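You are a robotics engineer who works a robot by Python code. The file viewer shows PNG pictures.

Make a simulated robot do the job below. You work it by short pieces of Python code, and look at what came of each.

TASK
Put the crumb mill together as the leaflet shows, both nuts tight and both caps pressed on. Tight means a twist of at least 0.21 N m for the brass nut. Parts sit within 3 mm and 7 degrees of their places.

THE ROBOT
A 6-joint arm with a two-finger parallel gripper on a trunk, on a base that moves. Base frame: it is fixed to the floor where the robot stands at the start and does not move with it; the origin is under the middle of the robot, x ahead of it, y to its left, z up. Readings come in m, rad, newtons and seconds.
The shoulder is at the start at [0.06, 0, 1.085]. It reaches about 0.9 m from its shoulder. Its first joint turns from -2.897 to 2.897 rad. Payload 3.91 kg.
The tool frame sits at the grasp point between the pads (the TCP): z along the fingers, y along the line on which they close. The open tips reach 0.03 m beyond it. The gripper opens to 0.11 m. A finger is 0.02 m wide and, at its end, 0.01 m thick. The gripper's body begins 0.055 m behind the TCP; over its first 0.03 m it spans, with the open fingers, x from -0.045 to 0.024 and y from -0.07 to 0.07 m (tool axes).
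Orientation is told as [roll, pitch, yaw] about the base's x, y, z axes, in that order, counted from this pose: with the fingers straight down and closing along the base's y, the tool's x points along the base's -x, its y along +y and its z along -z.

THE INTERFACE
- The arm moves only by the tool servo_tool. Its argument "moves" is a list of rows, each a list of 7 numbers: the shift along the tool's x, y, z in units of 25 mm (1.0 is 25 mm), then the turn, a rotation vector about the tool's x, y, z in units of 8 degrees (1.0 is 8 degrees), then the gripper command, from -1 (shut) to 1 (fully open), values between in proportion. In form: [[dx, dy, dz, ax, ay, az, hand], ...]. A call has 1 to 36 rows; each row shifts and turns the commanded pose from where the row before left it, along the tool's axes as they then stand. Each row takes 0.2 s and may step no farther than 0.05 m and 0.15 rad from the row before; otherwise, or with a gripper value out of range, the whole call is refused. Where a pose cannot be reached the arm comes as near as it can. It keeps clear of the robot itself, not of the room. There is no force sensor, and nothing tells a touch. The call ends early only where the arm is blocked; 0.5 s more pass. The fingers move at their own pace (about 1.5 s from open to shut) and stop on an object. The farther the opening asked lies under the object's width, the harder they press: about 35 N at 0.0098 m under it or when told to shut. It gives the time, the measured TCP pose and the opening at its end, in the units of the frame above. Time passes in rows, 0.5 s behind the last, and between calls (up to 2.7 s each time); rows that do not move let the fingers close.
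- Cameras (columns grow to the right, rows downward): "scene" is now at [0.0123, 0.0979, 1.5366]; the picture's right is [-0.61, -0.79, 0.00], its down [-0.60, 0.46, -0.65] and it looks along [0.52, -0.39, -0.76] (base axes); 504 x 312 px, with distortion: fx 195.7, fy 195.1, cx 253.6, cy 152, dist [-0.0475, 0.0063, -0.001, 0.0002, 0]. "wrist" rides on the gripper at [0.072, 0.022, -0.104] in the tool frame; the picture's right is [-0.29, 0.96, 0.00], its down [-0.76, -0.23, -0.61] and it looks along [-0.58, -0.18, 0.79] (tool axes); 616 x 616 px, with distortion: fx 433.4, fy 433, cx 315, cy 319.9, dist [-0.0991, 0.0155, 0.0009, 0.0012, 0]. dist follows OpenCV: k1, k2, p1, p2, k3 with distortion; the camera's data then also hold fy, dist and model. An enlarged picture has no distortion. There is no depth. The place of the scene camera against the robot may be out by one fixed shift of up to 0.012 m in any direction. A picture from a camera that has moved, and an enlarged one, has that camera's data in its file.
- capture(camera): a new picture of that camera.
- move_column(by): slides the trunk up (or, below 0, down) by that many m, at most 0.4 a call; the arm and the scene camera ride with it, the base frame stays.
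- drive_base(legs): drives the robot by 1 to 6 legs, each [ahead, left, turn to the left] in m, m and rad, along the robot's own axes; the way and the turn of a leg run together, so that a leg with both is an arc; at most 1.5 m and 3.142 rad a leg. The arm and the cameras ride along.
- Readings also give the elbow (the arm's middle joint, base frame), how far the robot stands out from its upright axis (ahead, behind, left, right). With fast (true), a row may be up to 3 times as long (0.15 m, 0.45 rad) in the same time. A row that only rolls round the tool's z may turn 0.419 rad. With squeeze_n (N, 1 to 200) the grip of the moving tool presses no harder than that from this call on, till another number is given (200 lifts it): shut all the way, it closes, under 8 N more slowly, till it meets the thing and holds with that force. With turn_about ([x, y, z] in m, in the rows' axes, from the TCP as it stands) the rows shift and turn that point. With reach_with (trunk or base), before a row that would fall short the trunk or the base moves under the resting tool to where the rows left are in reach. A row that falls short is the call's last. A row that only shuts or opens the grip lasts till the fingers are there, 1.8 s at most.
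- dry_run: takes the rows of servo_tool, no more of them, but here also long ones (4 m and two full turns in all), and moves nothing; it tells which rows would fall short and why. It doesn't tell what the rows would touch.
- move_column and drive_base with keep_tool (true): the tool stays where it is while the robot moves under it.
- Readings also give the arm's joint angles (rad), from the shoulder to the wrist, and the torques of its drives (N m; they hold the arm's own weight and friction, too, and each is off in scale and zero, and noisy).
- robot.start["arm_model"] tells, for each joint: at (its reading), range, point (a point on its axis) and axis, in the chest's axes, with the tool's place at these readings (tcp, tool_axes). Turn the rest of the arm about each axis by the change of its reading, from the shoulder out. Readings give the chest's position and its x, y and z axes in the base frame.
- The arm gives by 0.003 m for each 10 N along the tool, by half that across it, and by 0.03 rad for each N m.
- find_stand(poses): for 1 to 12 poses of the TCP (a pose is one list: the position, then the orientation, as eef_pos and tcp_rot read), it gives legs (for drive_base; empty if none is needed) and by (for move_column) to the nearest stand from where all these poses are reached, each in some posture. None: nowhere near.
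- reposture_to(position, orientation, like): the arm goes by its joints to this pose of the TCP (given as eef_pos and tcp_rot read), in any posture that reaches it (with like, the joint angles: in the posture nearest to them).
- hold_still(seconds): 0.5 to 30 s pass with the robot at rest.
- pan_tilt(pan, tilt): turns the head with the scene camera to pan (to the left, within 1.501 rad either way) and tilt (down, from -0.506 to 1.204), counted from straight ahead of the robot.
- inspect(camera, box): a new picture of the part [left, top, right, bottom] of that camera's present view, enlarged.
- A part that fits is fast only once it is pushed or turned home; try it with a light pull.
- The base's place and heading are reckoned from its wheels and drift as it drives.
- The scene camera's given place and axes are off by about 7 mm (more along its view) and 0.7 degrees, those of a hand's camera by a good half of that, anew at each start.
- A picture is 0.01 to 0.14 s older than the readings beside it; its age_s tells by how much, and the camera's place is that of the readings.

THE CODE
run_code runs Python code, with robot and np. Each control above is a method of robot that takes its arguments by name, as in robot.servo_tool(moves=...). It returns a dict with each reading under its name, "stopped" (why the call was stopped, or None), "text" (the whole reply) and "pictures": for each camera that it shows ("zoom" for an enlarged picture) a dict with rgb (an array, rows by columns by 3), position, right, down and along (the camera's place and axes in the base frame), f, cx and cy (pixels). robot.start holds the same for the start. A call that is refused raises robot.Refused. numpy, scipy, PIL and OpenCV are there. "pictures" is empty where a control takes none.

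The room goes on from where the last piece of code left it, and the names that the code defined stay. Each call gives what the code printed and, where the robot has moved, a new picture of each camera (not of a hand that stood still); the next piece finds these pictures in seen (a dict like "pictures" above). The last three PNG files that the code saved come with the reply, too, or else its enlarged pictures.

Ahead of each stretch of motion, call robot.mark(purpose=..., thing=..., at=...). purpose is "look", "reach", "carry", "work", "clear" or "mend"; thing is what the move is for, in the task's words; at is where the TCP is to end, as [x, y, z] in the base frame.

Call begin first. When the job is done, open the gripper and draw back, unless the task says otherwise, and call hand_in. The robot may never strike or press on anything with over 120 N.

Request:
begin()

```text
The code runs in /workdir/runs/start0.
time: 0.0
eef_pos: [0.3255, -0.2311, 1.0903]
tcp_rot: [-0.001, 0.002, -0.001]
opening: 0.1099
joint angles: [0.714, 0.218, 0.0, 1.733, 0.0, 1.19, -0.714]
joint torques: [0.97, -9.77, -0.01, -9.04, 0.03, -0.03, -0.04]
elbow: [0.0978, -0.0317, 1.4473]
trunk travel left (down, up): [-0.525, 0.065]
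robot x, y, heading: [-0.0031, -0.0012, 0.003]
stands out: [0.379, 0.296, 0.296, 0.299]
chest position: [-0.0007, 0.0007, 1.0847]
chest axes: [[1.0, 0.0, -0.0002], [0.0, 1.0, 0.0], [0.0002, 0.0, 1.0]]
head pan, tilt: [-0.653, 0.866]
at 0 s; pictures: scene, wrist
```

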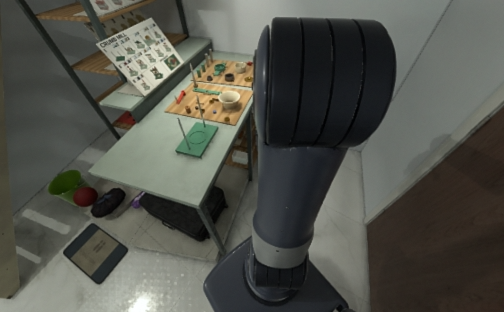

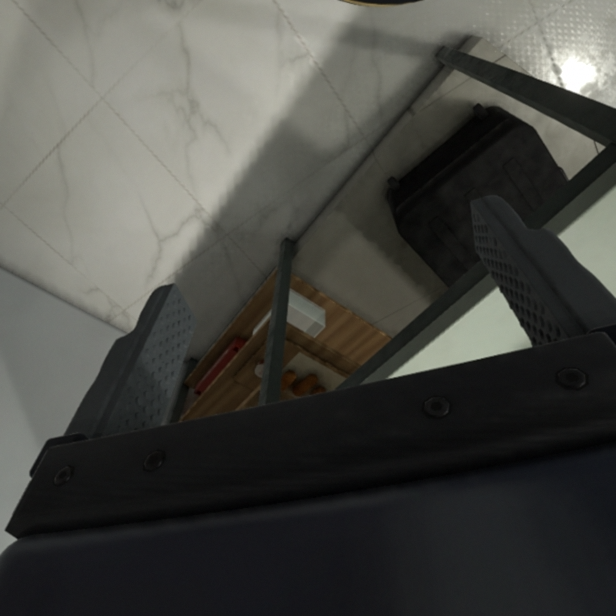

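```python
import json
print(robot.start.keys())
print(robot.start['arm_model'])
for k,v in robot.start['pictures']['scene'].items():
    if k!='rgb': print(k,v)
from PIL import Image
r=robot.inspect(camera='scene',box=[90,10,190,100]); Image.fromarray(r['pictures']['zoom']['rgb']).save('a.png')
print(r['text'])
r=robot.inspect(camera='scene',box=[165,50,265,165]); Image.fromarray(r['pictures']['zoom']['rgb']).save('b.png')
print(r['text'])
```

```text
dict_keys(['stopped', 'text', 'time', 'eef_pos', 'tcp_rot', 'opening', 'joint angles', 'joint torques', 'elbow', 'trunk travel left (down, up)', 'robot x, y, heading', 'stands out', 'chest position', 'chest axes', 'head pan, tilt', 'pictures', 'arm_model'])
{'at': [0.71401, 0.21817, 0.0, 1.73346, 0.0, 1.18997, -0.71401], 'range': [[-2.86234, 2.86234], [-1.46608, 2.05949], [0.0, 0.0], [0.03491, 2.6529], [-2.86234, 2.86234], [-2.00713, 2.00713], [-3.00197, 3.00197]], 'point': [[0.0598, 0.0, -0.1655], [0.0598, 0.0, 0.0002], [0.0776, -0.0155, 0.1068], [0.0971, -0.0324, 0.362], [0.1641, -0.0905, 0.2942], [0.3245, -0.2294, 0.2094], [0.3245, -0.2294, 0.1394]], 'axis': [[0.0002, 0.0, -1.0], [0.6549, 0.7557, 0.0001], [0.0, 0.0, 0.0], [0.6549, 0.7557, 0.0001], [0.7017, -0.608, -0.3715], [0.6549, 0.7557, 0.0001], [0.0002, -0.0001, -1.0]], 'slides': [False, False, False, False, False, False, False], 'tcp': [0.3245, -0.2294, 0.0044], 'tool_axes': [[-1.0, 0.0, -0.0002], [0.0, 1.0, -0.0001], [0.0002, -0.0001, -1.0]]}
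position [0.0123 0.0979 1.5366]
right [-6.071e-01 -7.946e-01  1.000e-04]
down [-0.6048  0.462  -0.6486]
along [ 0.5153 -0.3939 -0.7611]
f 195.7
cx 253.6
cy 152.0
fy 195.1
dist [-0.0475  0.0063 -0.001   0.0002  0.    ]
model radial
age_s 0.09
3.21 times; it has an f, cx and cy of its own
2.66 times; it has an f, cx and cy of its own
at 0 s; pictures: a.png, b.png
```

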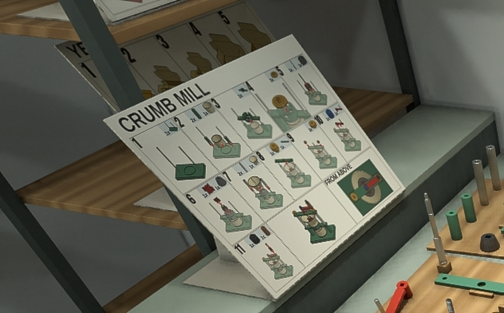

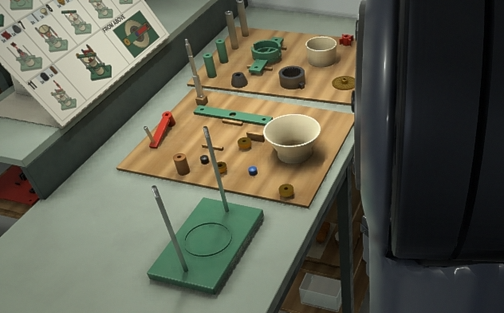

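```python
def zoom(cam,box,name=None,up=1):
    r=robot.inspect(camera=cam,box=box); p=r['pictures']['zoom']
    if name:
        im=Image.fromarray(p['rgb'])
        if up!=1: im=im.resize((int(im.width*up),int(im.height*up)),Image.LANCZOS)
        im.save(name)
    return p
p=zoom('scene',[95,20,155,58],'a.png',2.5); print(p['rgb'].shape,p['f'])
p=zoom('scene',[125,17,185,55],'b.png',2.5)
p=zoom('scene',[120,55,185,98],'c.png',2.5)
```

```text
(313, 504, 3) 1438.0
at 0 s; pictures: a.png, b.png, c.png
```

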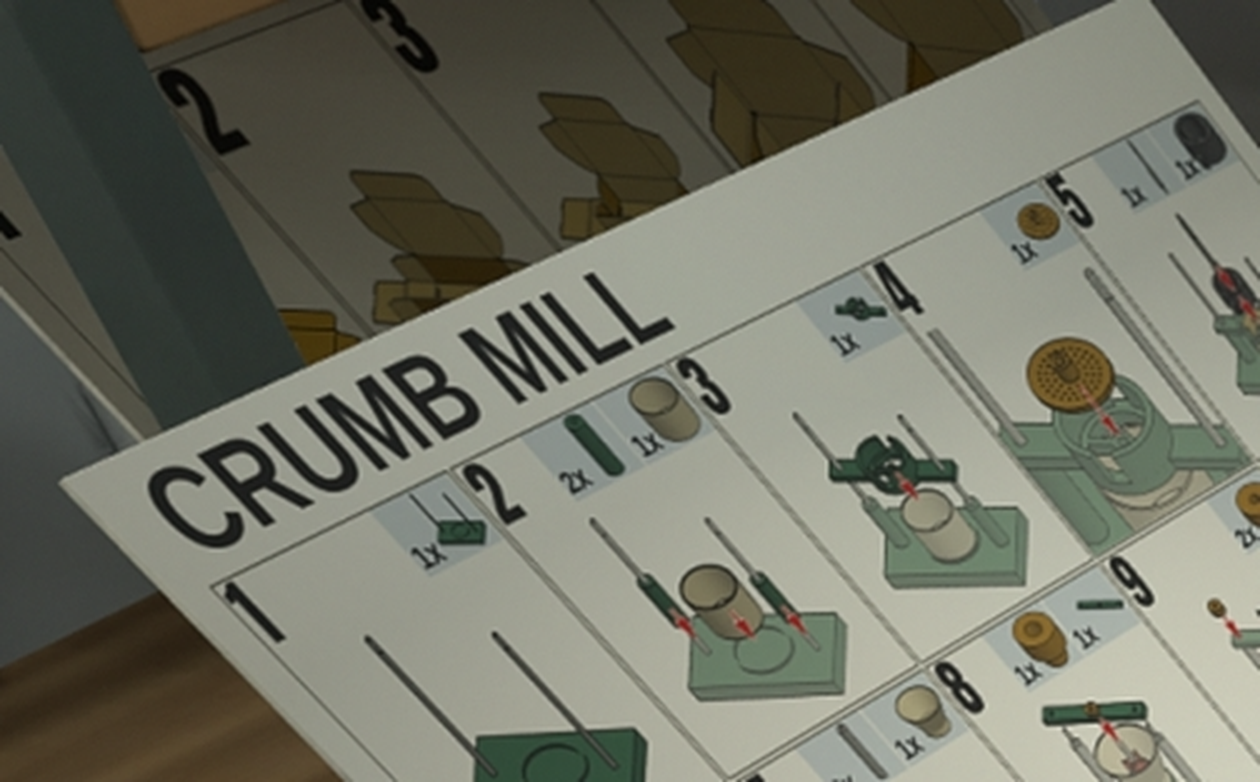

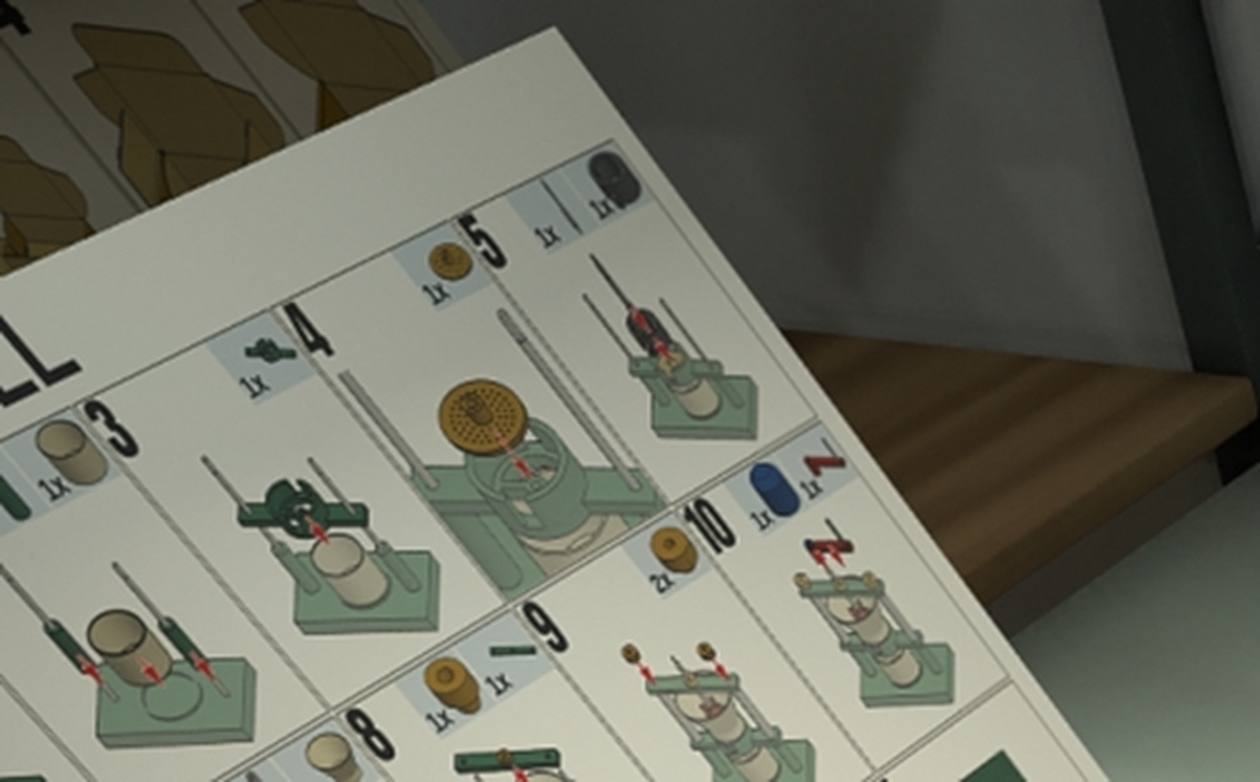

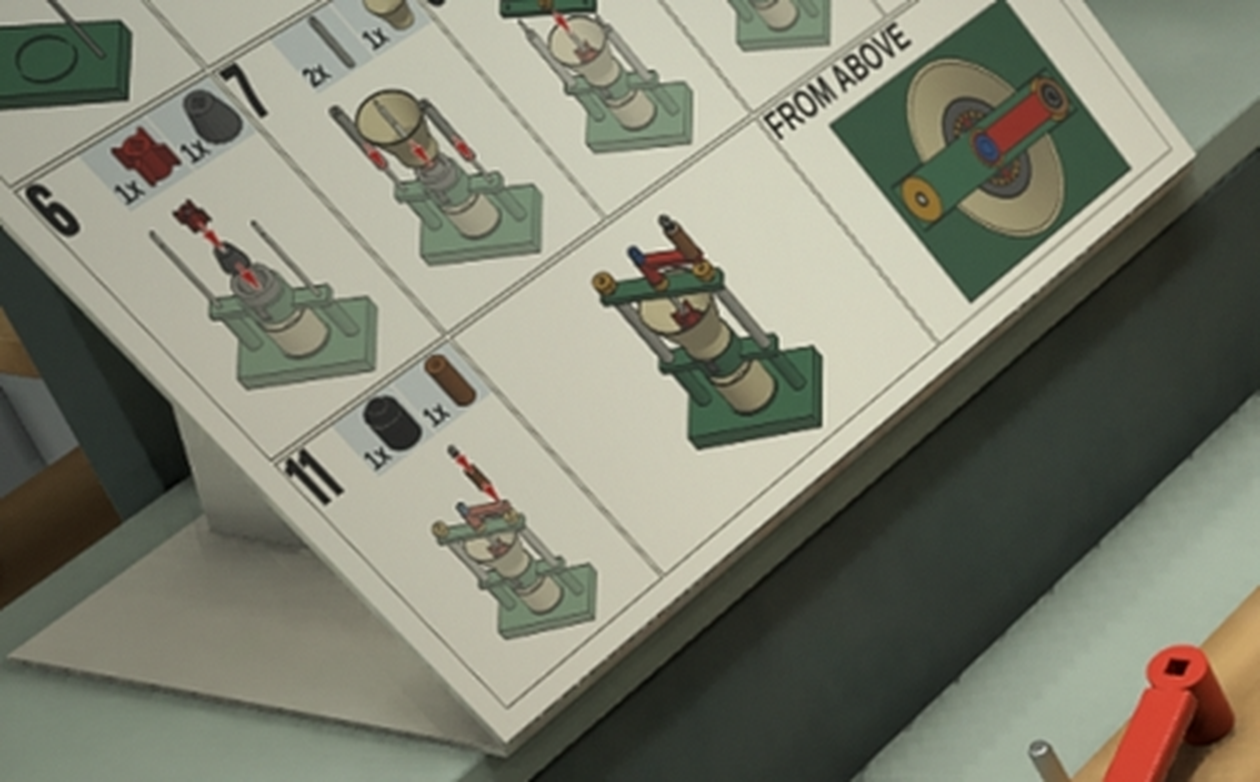

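```python
p=zoom('scene',[185,52,260,92],'a.png',2.5)
p=zoom('scene',[172,80,250,125],'b.png',2.5)
p=zoom('scene',[165,100,235,162],'c.png',2.5)
```

```text
at 0 s; pictures: a.png, b.png, c.png
```

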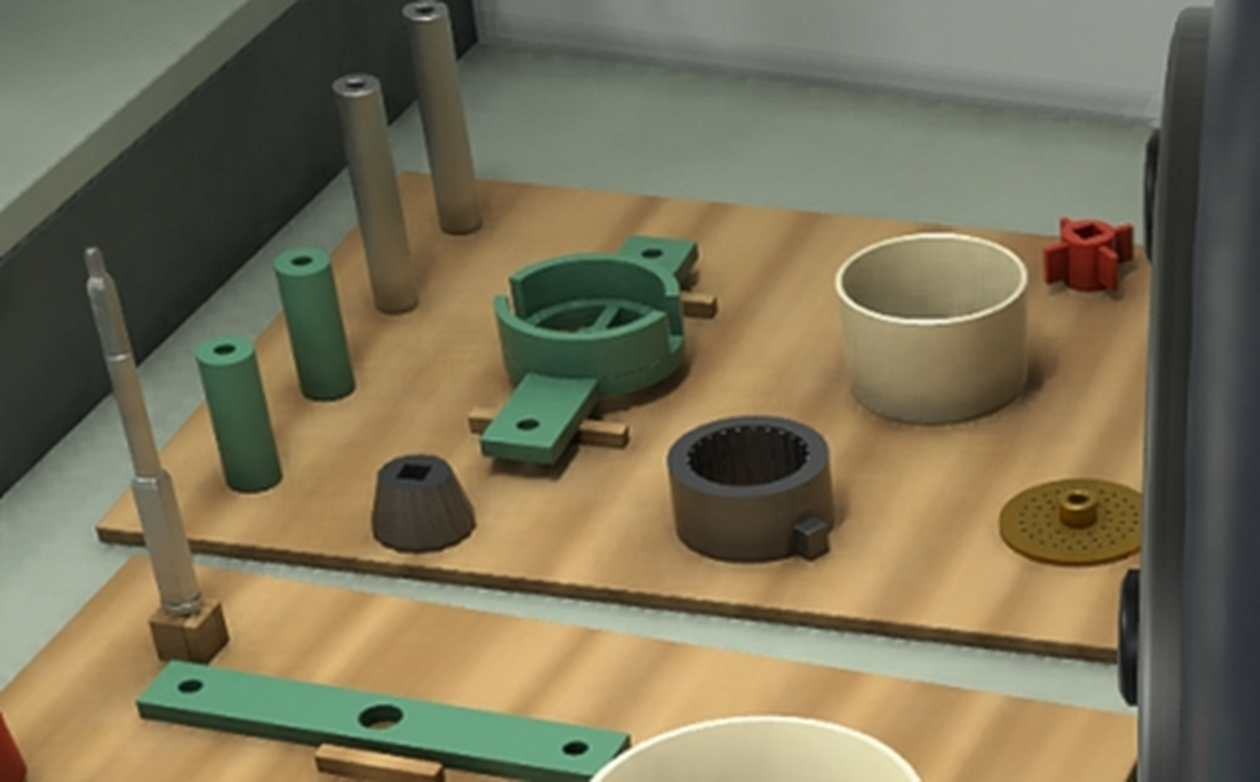

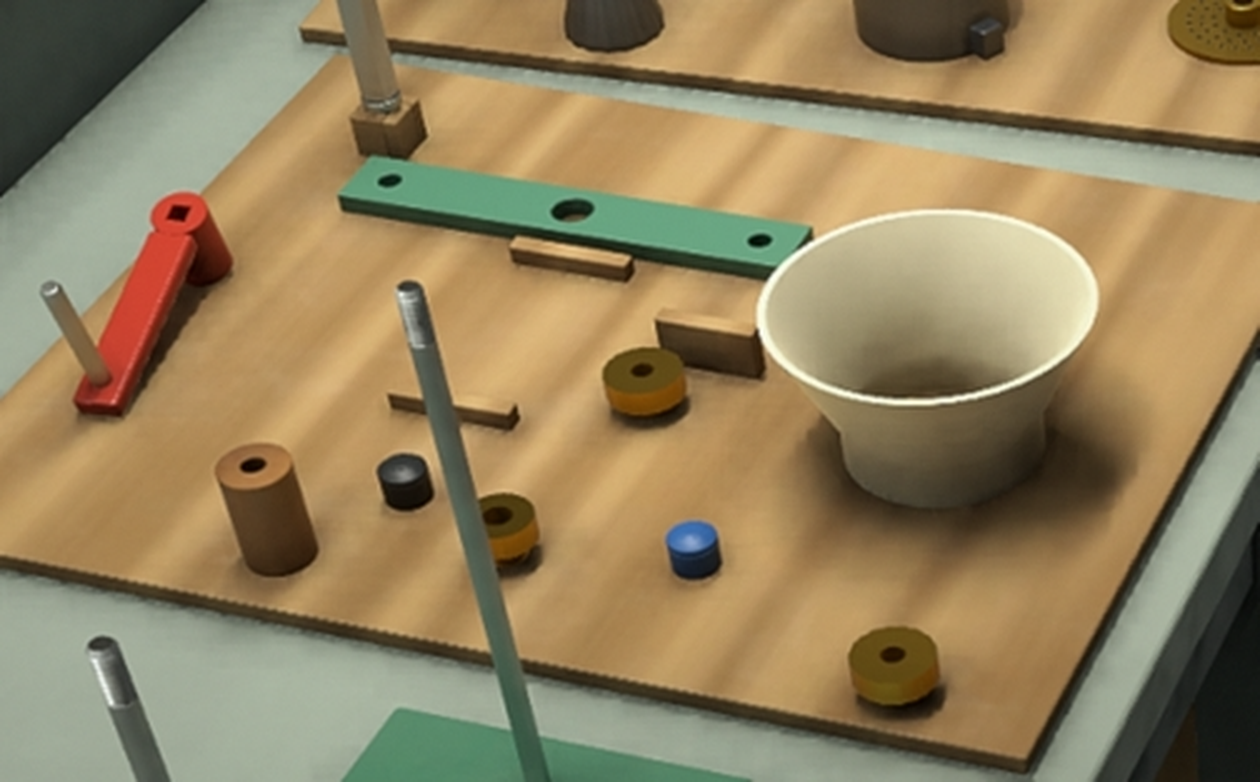

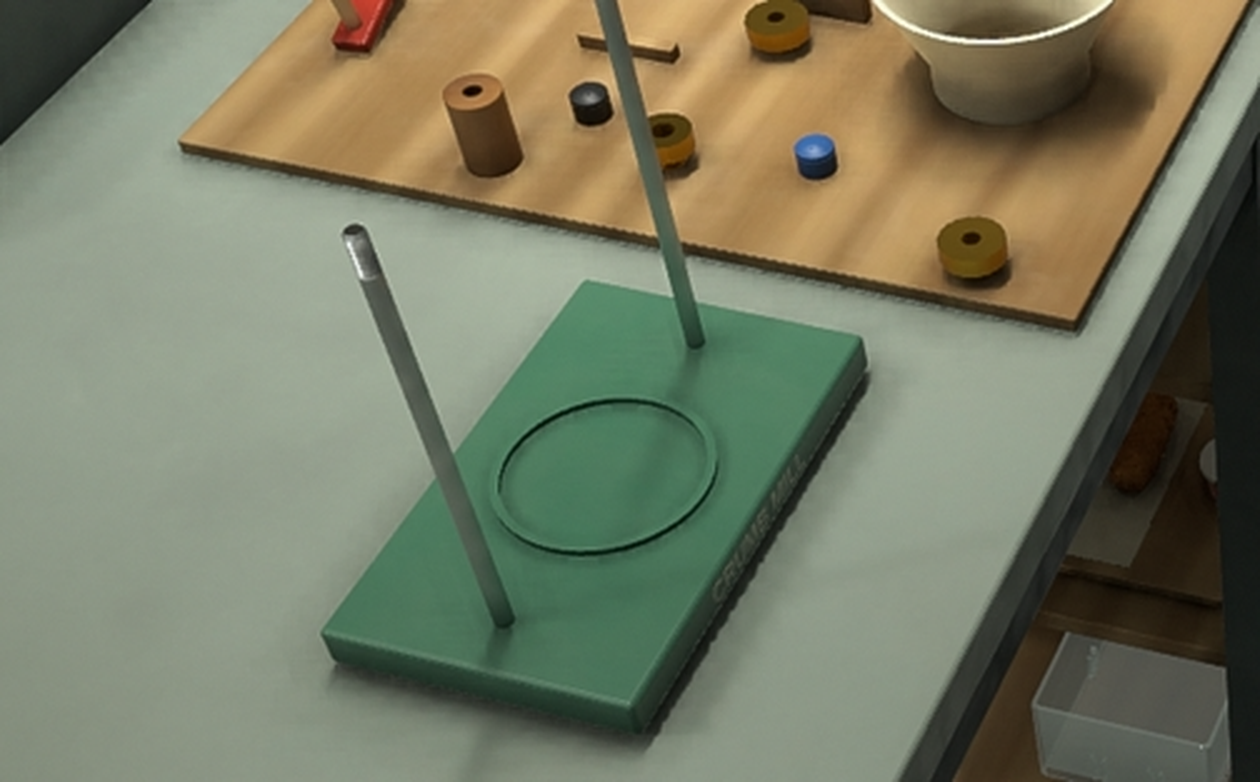

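```python
import time, cv2
from scipy.spatial.transform import Rotation as Rot
def camR(p): return np.array([p['right'],p['down'],p['along']],float).T
def Kof(p): return np.array([[p['f'],0,p['cx']],[0,p.get('fy',p['f']) or p['f'],p['cy']],[0,0,1.]])
def distof(p):
    d=p.get('dist',None)
    return np.zeros(5) if d is None else np.array(d,float)
def ray(p,u,v):
    xy=cv2.undistortPointsIter(np.array([[[u,v]]],float),Kof(p),distof(p),None,None,(cv2.TERM_CRITERIA_COUNT|cv2.TERM_CRITERIA_EPS,50,1e-9))[0,0]
    d=camR(p)@np.array([xy[0],xy[1],1]); return d/np.linalg.norm(d)
def hitz(p,u,v,z):
    d=ray(p,u,v); o=np.array(p['position'],float); return o+d*(z-o[2])/d[2]
def proj(p,X):
    X=np.atleast_2d(np.array(X,float)); Xc=(X-np.array(p['position']))@camR(p)
    uv,_=cv2.projectPoints(Xc,np.zeros(3),np.zeros(3),Kof(p),distof(p)); return uv[:,0]
S0=robot.start['pictures']['scene']
# mosaic of leaflet
pz=zoom('scene',[90,10,190,100])
print({k:v for k,v in pz.items() if k!='rgb'})
cor=[(103,117),(292,35),(404,193),(276,299)]
dirs=[ray(pz,*c) for c in cor]
# plane from rectangle: solve depths
A=np.array([dirs[0],-dirs[1],dirs[2],-dirs[3]]).T
w=np.linalg.svd(A)[2][-1]; w=w/w[0]
P=[d*x for d,x in zip(dirs,w)]
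print(w,np.linalg.norm(P[1]-P[0]),np.linalg.norm(P[3]-P[0]),np.dot(P[1]-P[0],P[3]-P[0]))
def flat(P,boxes,W=2400):
    H=int(W*np.linalg.norm(P[3]-P[0])/np.linalg.norm(P[1]-P[0]))
    uu,vv=np.meshgrid(np.linspace(0,1,W),np.linspace(0,1,H))
    X=P[0]+uu[...,None]*(P[1]-P[0])+vv[...,None]*(P[3]-P[0])
    acc=np.zeros((H,W,3));n=np.zeros((H,W,1))
    for b in boxes:
        q=zoom('scene',b); Xc=X@camR(q)
        mx=(Xc[...,0]/Xc[...,2]*q['f']+q['cx']).astype('f4'); my=(Xc[...,1]/Xc[...,2]*q['f']+q['cy']).astype('f4')
        m=((mx>1)&(mx<q['rgb'].shape[1]-2)&(my>1)&(my<q['rgb'].shape[0]-2))[...,None]
        acc+=cv2.remap(q['rgb'],mx,my,cv2.INTER_CUBIC)*m; n+=m
    return (acc/np.maximum(n,1)).astype('u1')
boxes=[[x,y,x+56,y+35] for x in (90,112,135) for y in (12,28,45,62)]
L=flat(P,boxes); print(L.shape)
H,W=L.shape[:2]
Image.fromarray(L).resize((1600,int(1600*H/W))).save('a.png')
```

```text
{'position': array([0.0123, 0.0979, 1.5366]), 'right': array([-6.071e-01, -7.946e-01,  1.000e-04]), 'down': array([-0.6048,  0.462 , -0.6486]), 'along': array([ 0.5153, -0.3939, -0.7611]), 'f': 627.8, 'cx': 631.6, 'cy': 481.1, 'age_s': 0.09}
[1.         1.21607084 1.22616486 1.00828334] 0.33154366087196563 0.2440870604330328 0.004008342219074363
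(1766, 2400, 3)
at 0 s; pictures: a.png
```

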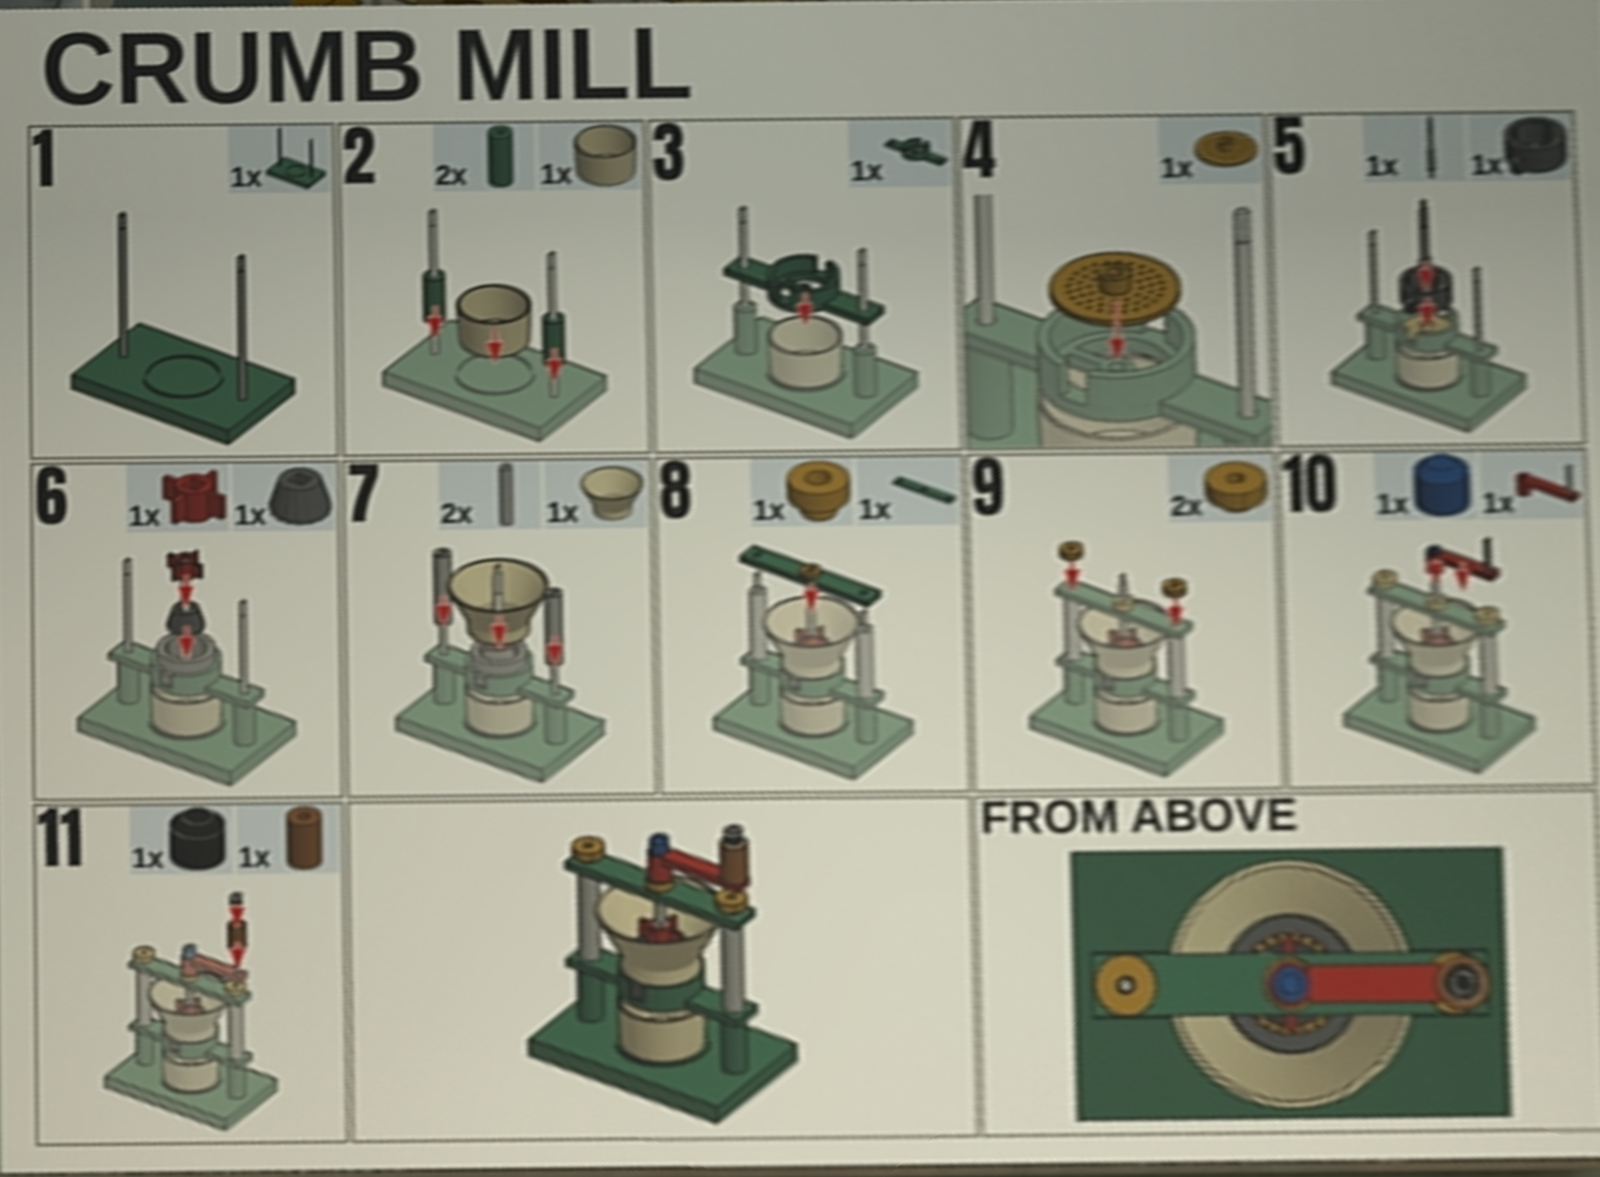

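```python
pa=zoom('scene',[80,130,260,270],'a.png',2.5)
pb=zoom('scene',[170,30,290,200],'b.png',2.5)
Image.fromarray(S0['rgb']).resize((1512,936),Image.LANCZOS).save('c.png')
```

```text
at 0 s; pictures: a.png, b.png, c.png
```

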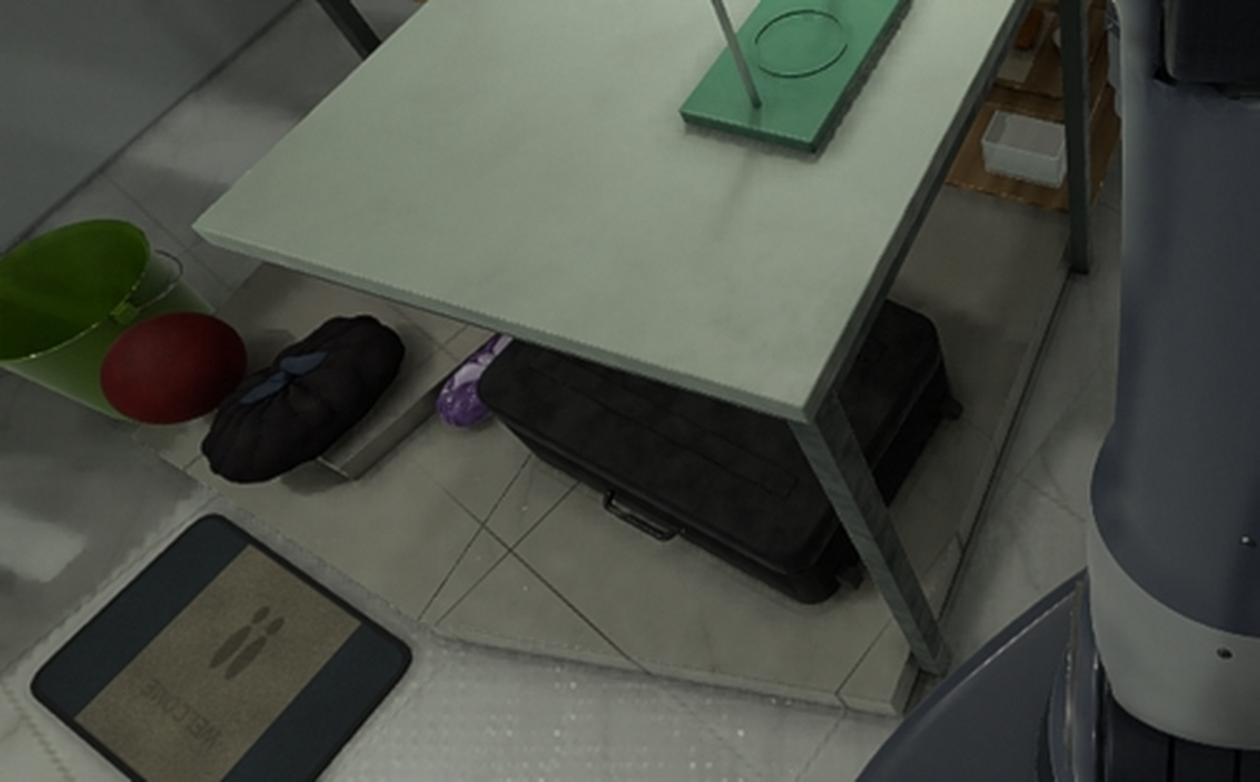

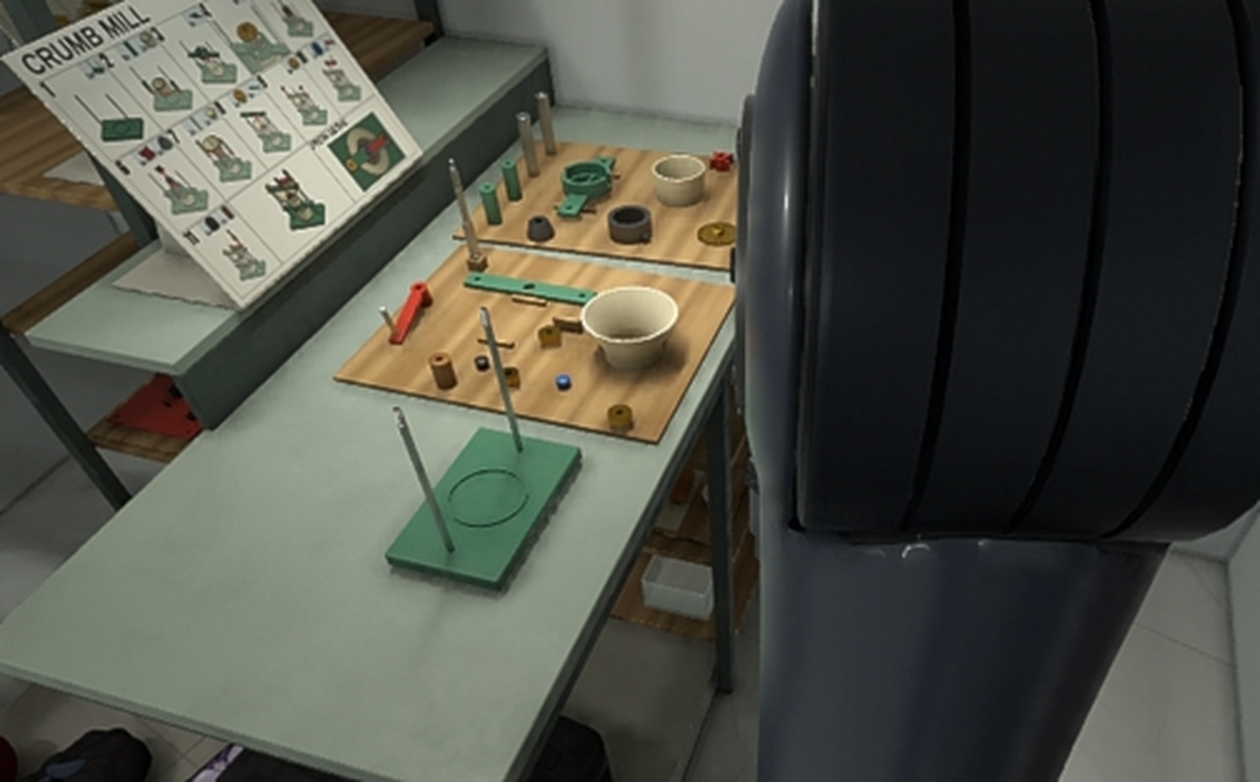

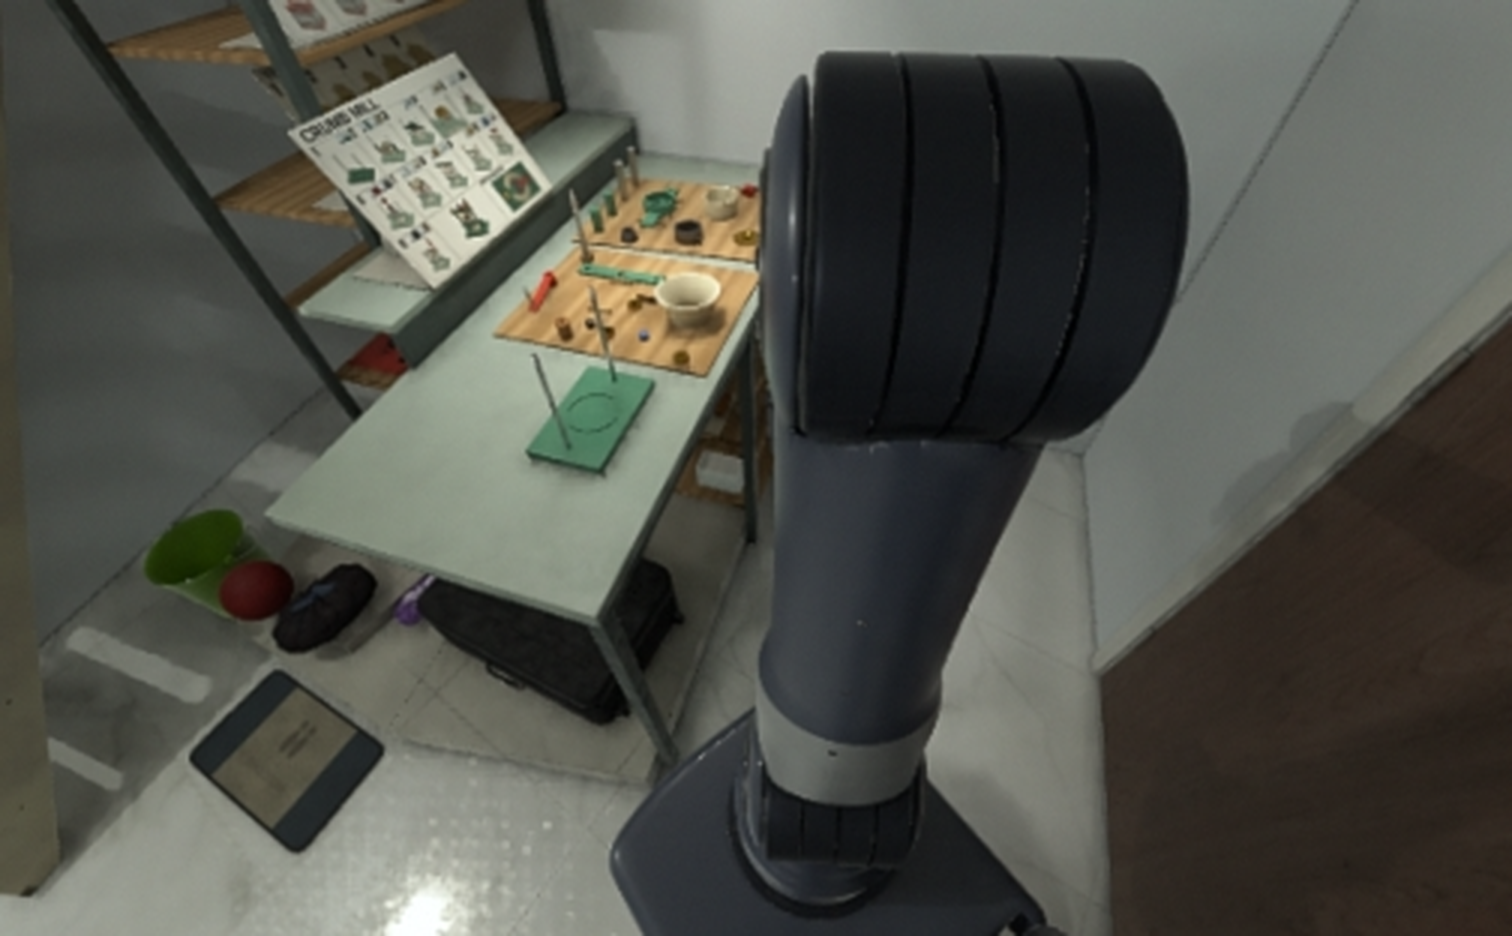

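```python
W0=robot.start['pictures']['wrist']
print({k:v for k,v in W0.items() if k!='rgb'})
def Z(p,u,v,s=2.5): return ((u+.5)/s-.5,(v+.5)/s-.5)
print(hitz(pa,*Z(pa,935,672),0),hitz(pa,*Z(pa,1080,272),0))
print(hitz(W0,443,55,0),hitz(W0,288,243,0))
for z in (0.7,0.75,0.8,0.85,0.9):
    print(z,hitz(pa,*Z(pa,803,410),z),hitz(pa,*Z(pa,193,226),z),hitz(pb,*Z(pb,735,345),z))
```

```text
{'position': array([ 0.2525, -0.2072,  1.1937]), 'right': array([0.2905, 0.9569, 0.001 ]), 'down': array([ 0.759 , -0.231 ,  0.6088]), 'along': array([ 0.5828, -0.1761, -0.7933]), 'f': 433.4, 'cx': 315.0, 'cy': 319.9, 'fy': 433.0, 'dist': array([-0.0991,  0.0155,  0.0009,  0.0012,  0.    ]), 'model': 'radial', 'age_s': 0.082}
[0.41222629 0.06651941 0.        ] [ 0.79656277 -0.46344633  0.        ]
[0.4391506 0.0631231 0.       ] [ 0.82061317 -0.46500962  0.        ]
0.7 [0.47276853 0.06397011 0.7       ] [1.00794839 0.45010923 0.7       ] [ 0.94493546 -0.60540546  0.7       ]
0.75 [0.4452483  0.06599795 0.75      ] [0.94844275 0.42905919 0.75      ] [ 0.88919583 -0.5633719   0.75      ]
0.8 [0.41772807 0.0680258  0.8       ] [0.88893711 0.40800915 0.8       ] [ 0.83345621 -0.52133834  0.8       ]
0.85 [0.39020784 0.07005364 0.85      ] [0.82943147 0.38695912 0.85      ] [ 0.77771658 -0.47930479  0.85      ]
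0.9 [0.3626876  0.07208149 0.9       ] [0.76992582 0.36590908 0.9       ] [ 0.72197695 -0.43727123  0.9       ]
at 0 s; pictures: none, as the robot has not moved
```

```python
c0=hitz(pa,*Z(pa,803,410),.79); c1=hitz(pb,*Z(pb,735,345),.79)
eu=(c1-c0)/np.linalg.norm(c1-c0); ev=np.array([-eu[1],eu[0],0])
print(c0,eu,ev,np.arctan2(ev[1],ev[0]))
def T(X): return np.round([(X-c0)@eu,(X-c0)@ev,X[2]],3)
print('robot',T(np.zeros(3)))
for n,(u,v) in dict(corner=(1085,455),w=(1100,670),w2=(1112,930),left=(35,895),wallfar=(1045,445)).items(): print(n,T(hitz(S0,u/3,v/3,0)),hitz(S0,u/3,v/3,0))
print(T(hitz(W0,130,333,0)),T(hitz(W0,0,265,0)))
for n,(u,v) in dict(rodL=(450,550),rodR=(520,450),t1a=(333,378),t1b=(658,440),t2a=(453,237),t2b=(560,142),red=(722,165),sieve=(718,234),tabfar=(555,105),step=(205,428)).items(): print(n,T(hitz(pb,*Z(pb,u,v),.795)))
```

```text
[0.42323211 0.06762023 0.79      ] [ 5.76411457e-01 -8.17159613e-01 -1.51871801e-16] [0.81715961 0.57641146 0.        ] 0.6143303698840141
robot [-0.189 -0.385  0.   ]
corner [ 1.33  -1.006 -0.   ] [ 3.68434350e-01 -1.59923237e+00 -2.22044605e-16]
w [ 0.54  -1.015  0.   ] [-0.09459423 -0.9587756   0.        ]
w2 [-0.04  -1.019  0.   ] [-0.43244373 -0.48653784  0.        ]
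left [-0.712  1.217 -0.   ] [ 1.00756113e+00  1.35116864e+00 -2.22044605e-16]
wallfar [ 1.337 -0.869  0.   ] [ 0.48337396 -1.52587042  0.        ]
[ 1.307 -0.227  0.   ] [ 1.31  -0.706  0.   ]
rodL [0.262 0.187 0.795]
rodR [0.436 0.188 0.795]
t1a [0.49  0.494 0.795]
t1b [0.505 0.03  0.795]
t2a [0.866 0.524 0.795]
t2b [1.232 0.504 0.795]
red [1.235 0.185 0.795]
sieve [1.004 0.116 0.795]
tabfar [1.379 0.583 0.795]
step [0.353 0.591 0.795]
at 0 s; pictures: none, as the robot has not moved
```

```python
pw=zoom('wrist',[330,130,616,416],'a.png',2)
pc=zoom('scene',[190,215,370,312],'b.png',2.5)
print({k:v for k,v in pw.items() if k!='rgb'})
```

```text
{'position': array([ 0.2525, -0.2072,  1.1937]), 'right': array([0.2905, 0.9569, 0.001 ]), 'down': array([ 0.759 , -0.231 ,  0.6088]), 'along': array([ 0.5828, -0.1761, -0.7933]), 'f': 869.6, 'cx': -30.2, 'cy': 411.1, 'age_s': 0.082}
at 0 s; pictures: a.png, b.png
```

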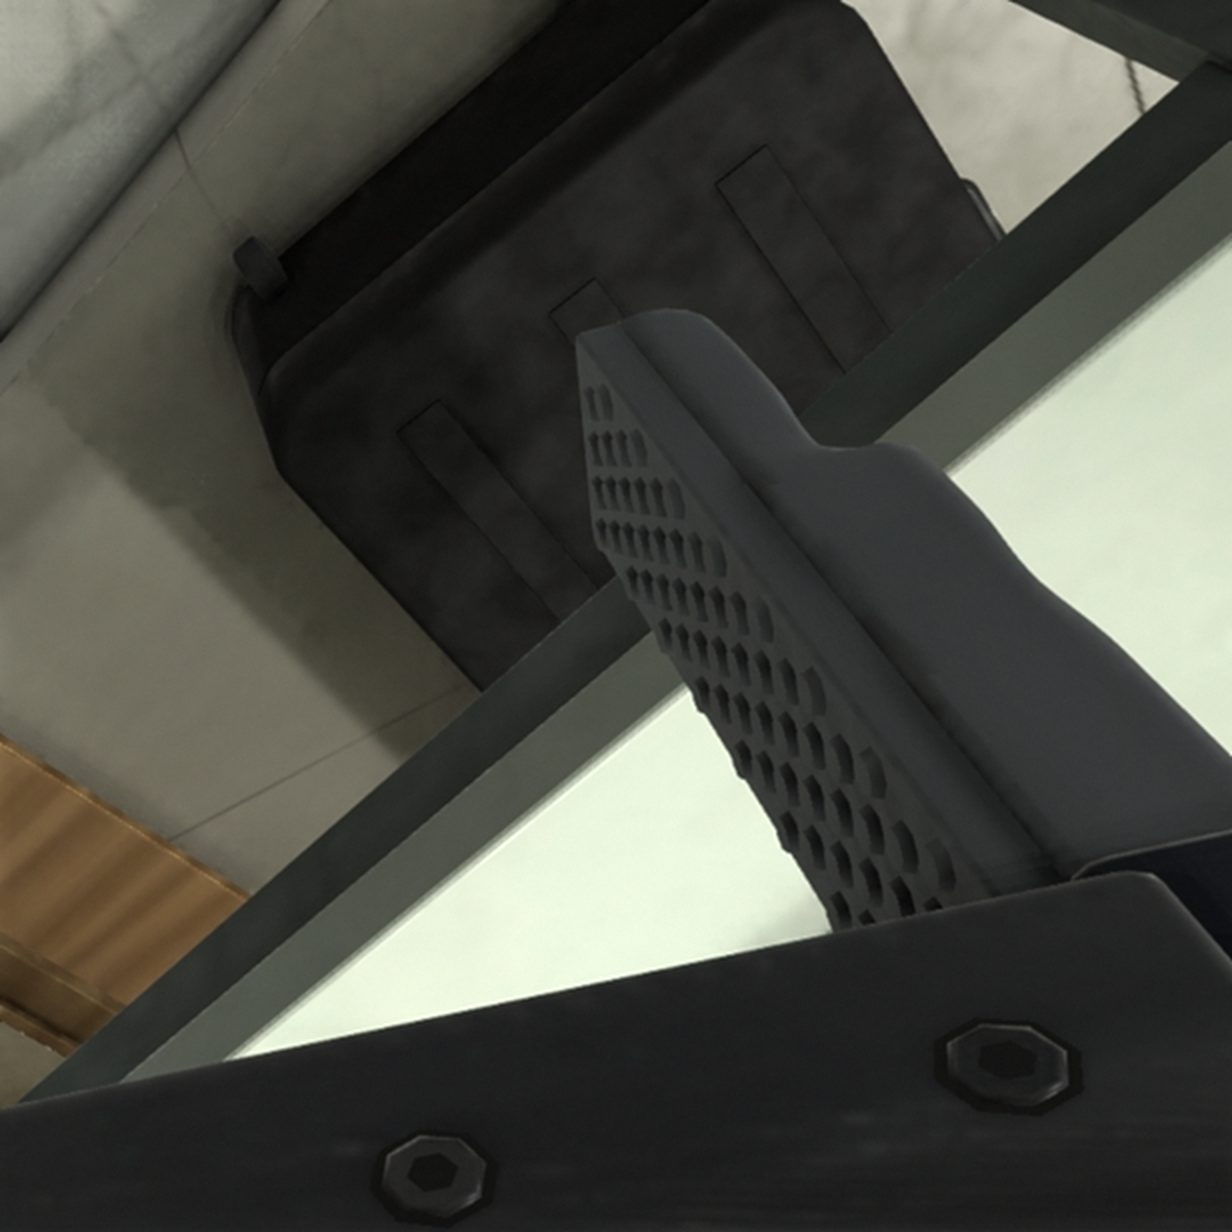

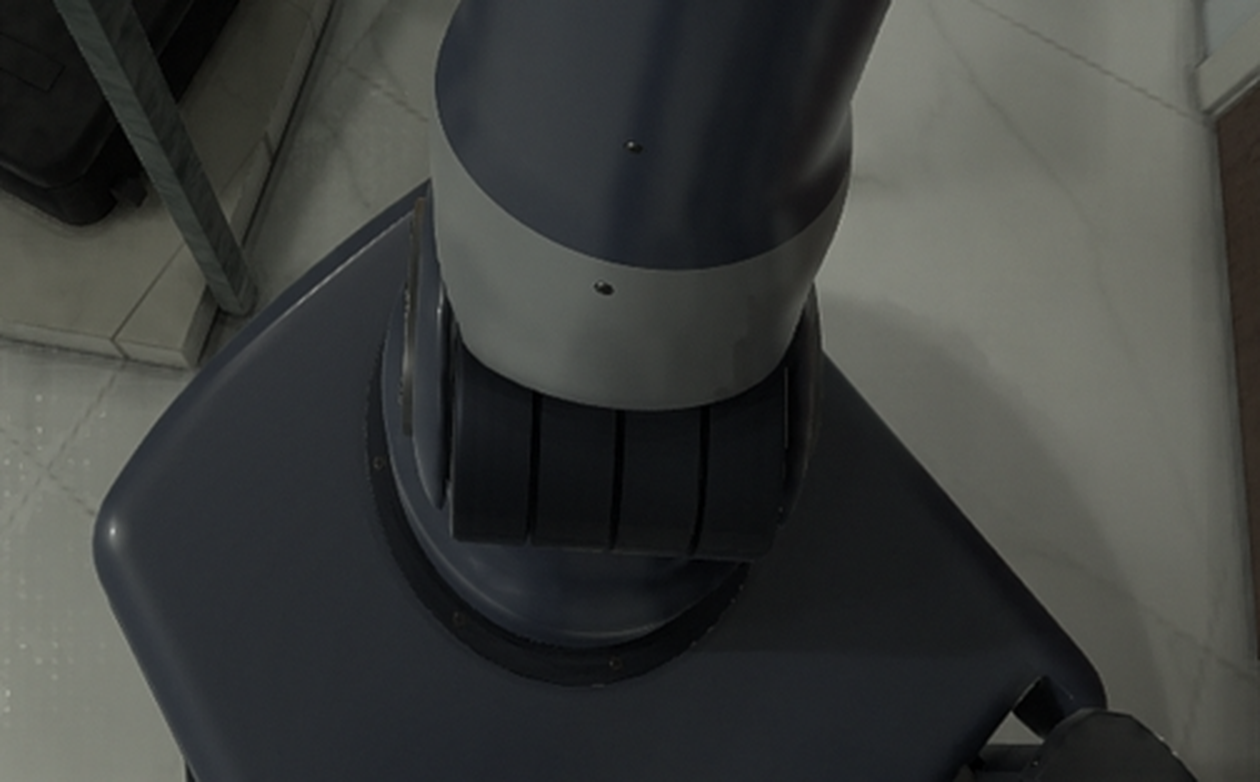

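```python
for z in (0.76,0.77,0.78,0.79,0.8,0.81):
    print(z,T(hitz(pw,*Z(pw,228,1057,2),z)),T(hitz(pw,*Z(pw,1230,240,2),z)),T(hitz(pa,*Z(pa,803,410),z)),T(hitz(pb,*Z(pb,735,345),z)))
print('trunk',hitz(pc,*Z(pc,100,530),.91),hitz(pc,*Z(pc,430,185),.91),hitz(pc,*Z(pc,1100,690),.91))
A1=zoom('scene',[185,52,260,92]);A2=zoom('scene',[172,80,250,125]);A3=zoom('scene',[165,100,235,162])
def vert(p,bot,top,z0,s=2.5):
    B=hitz(p,*Z(p,*bot,s),z0); d=ray(p,*Z(p,*top,s)); o=p['position']
    t=((B-o)[:2]@d[:2])/(d[:2]@d[:2]); return B,(o+t*d)[2]-z0
zt=0.79
for n,(p,b,t,w,z0) in dict(rodL=(A3,(504,622),(353,230),23,zt+.015),rodR=(A2,(545,830),(410,286),25,zt+.015),gs1=(A1,(252,476),(226,350),58,zt+.004),gs2=(A1,(327,385),(303,262),55,zt+.004),ss1=(A1,(396,302),(356,85),45,zt+.004),ss2=(A1,(461,224),(425,11),43,zt+.004),cone=(A1,(423,520),(414,470),102,zt+.004),ring=(A1,(755,516),(749,455),162,zt+.004),cup=(A1,(937,372),(931,278),190,zt+.004),red=(A1,(1087,277),(1087,235),55,zt+.004),shaft=(A1,(192,642),(93,250),40,zt+.004),hopper=(A2,(945,447),(928,305),340,zt+.004),wood=(A2,(280,550),(254,465),76,zt+.004),crank=(A2,(204,265),(180,214),56,zt+.004),nut=(A2,(897,685),(892,653),88,zt+.004),blue=(A2,(694,562),(692,537),52,zt+.004),sieve=(A1,(1079,525),(1078,498),160,zt+.004),carrier=(A1,(593,355),(587,298),182,zt+.004)).items():
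    B,h=vert(p,b,t,z0); X=B+[0,0,h]; d=(X-p['position'])@p['along']; r=np.linalg.norm(X-p['position'])
    print(n,T(B),round(h,4),'dia',round(w/2.5/p['f']*d,4))
```

```text
0.76 [0.408 0.05  0.76 ] [0.045 0.049 0.76 ] [0.011 0.013 0.76 ] [0.771 0.013 0.76 ]
0.77 [0.402 0.042 0.77 ] [0.047 0.041 0.77 ] [0.007 0.009 0.77 ] [0.758 0.009 0.77 ]
0.78 [0.395 0.034 0.78 ] [0.049 0.033 0.78 ] [0.004 0.004 0.78 ] [0.744 0.004 0.78 ]
0.79 [0.389 0.026 0.79 ] [0.051 0.025 0.79 ] [0.   0.   0.79] [0.731 0.    0.79 ]
0.8 [0.382 0.018 0.8  ] [0.053 0.017 0.8  ] [-0.004 -0.004  0.8  ] [ 0.718 -0.004  0.8  ]
0.81 [0.376 0.01  0.81 ] [0.055 0.009 0.81 ] [-0.007 -0.009  0.81 ] [ 0.704 -0.009  0.81 ]
trunk [0.14182088 0.16869698 0.91      ] [ 0.16681299 -0.01280013  0.91      ] [-0.12618777 -0.10193363  0.91      ]
rodL [0.254 0.179 0.805] 0.2011 dia 0.0078
rodR [0.408 0.169 0.805] 0.2139 dia 0.0072
gs1 [0.931 0.482 0.794] 0.0582 dia 0.0254
gs2 [1.017 0.488 0.794] 0.0578 dia 0.025
ss1 [1.101 0.494 0.794] 0.1015 dia 0.0207
ss2 [1.186 0.499 0.794] 0.1013 dia 0.0205
cone [0.919 0.392 0.794] 0.0234 dia 0.0447
ring [0.967 0.253 0.794] 0.0285 dia 0.0709
cup [1.114 0.22  0.794] 0.0446 dia 0.0874
red [1.226 0.182 0.794] 0.0205 dia 0.0267
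shaft [0.799 0.441 0.794] 0.1665 dia 0.0154
hopper [0.664 0.126 0.794] 0.0646 dia 0.1283
wood [0.528 0.342 0.794] 0.039 dia 0.0281
crank [0.688 0.469 0.794] 0.0249 dia 0.0231
nut [0.526 0.089 0.794] 0.015 dia 0.0317
blue [0.569 0.189 0.794] 0.0115 dia 0.0195
sieve [1.002 0.113 0.794] 0.0127 dia 0.0703
carrier [1.081 0.381 0.794] 0.0273 dia 0.0851
at 0 s; pictures: 027_zoom.png, 028_zoom.png, 029_zoom.png
```

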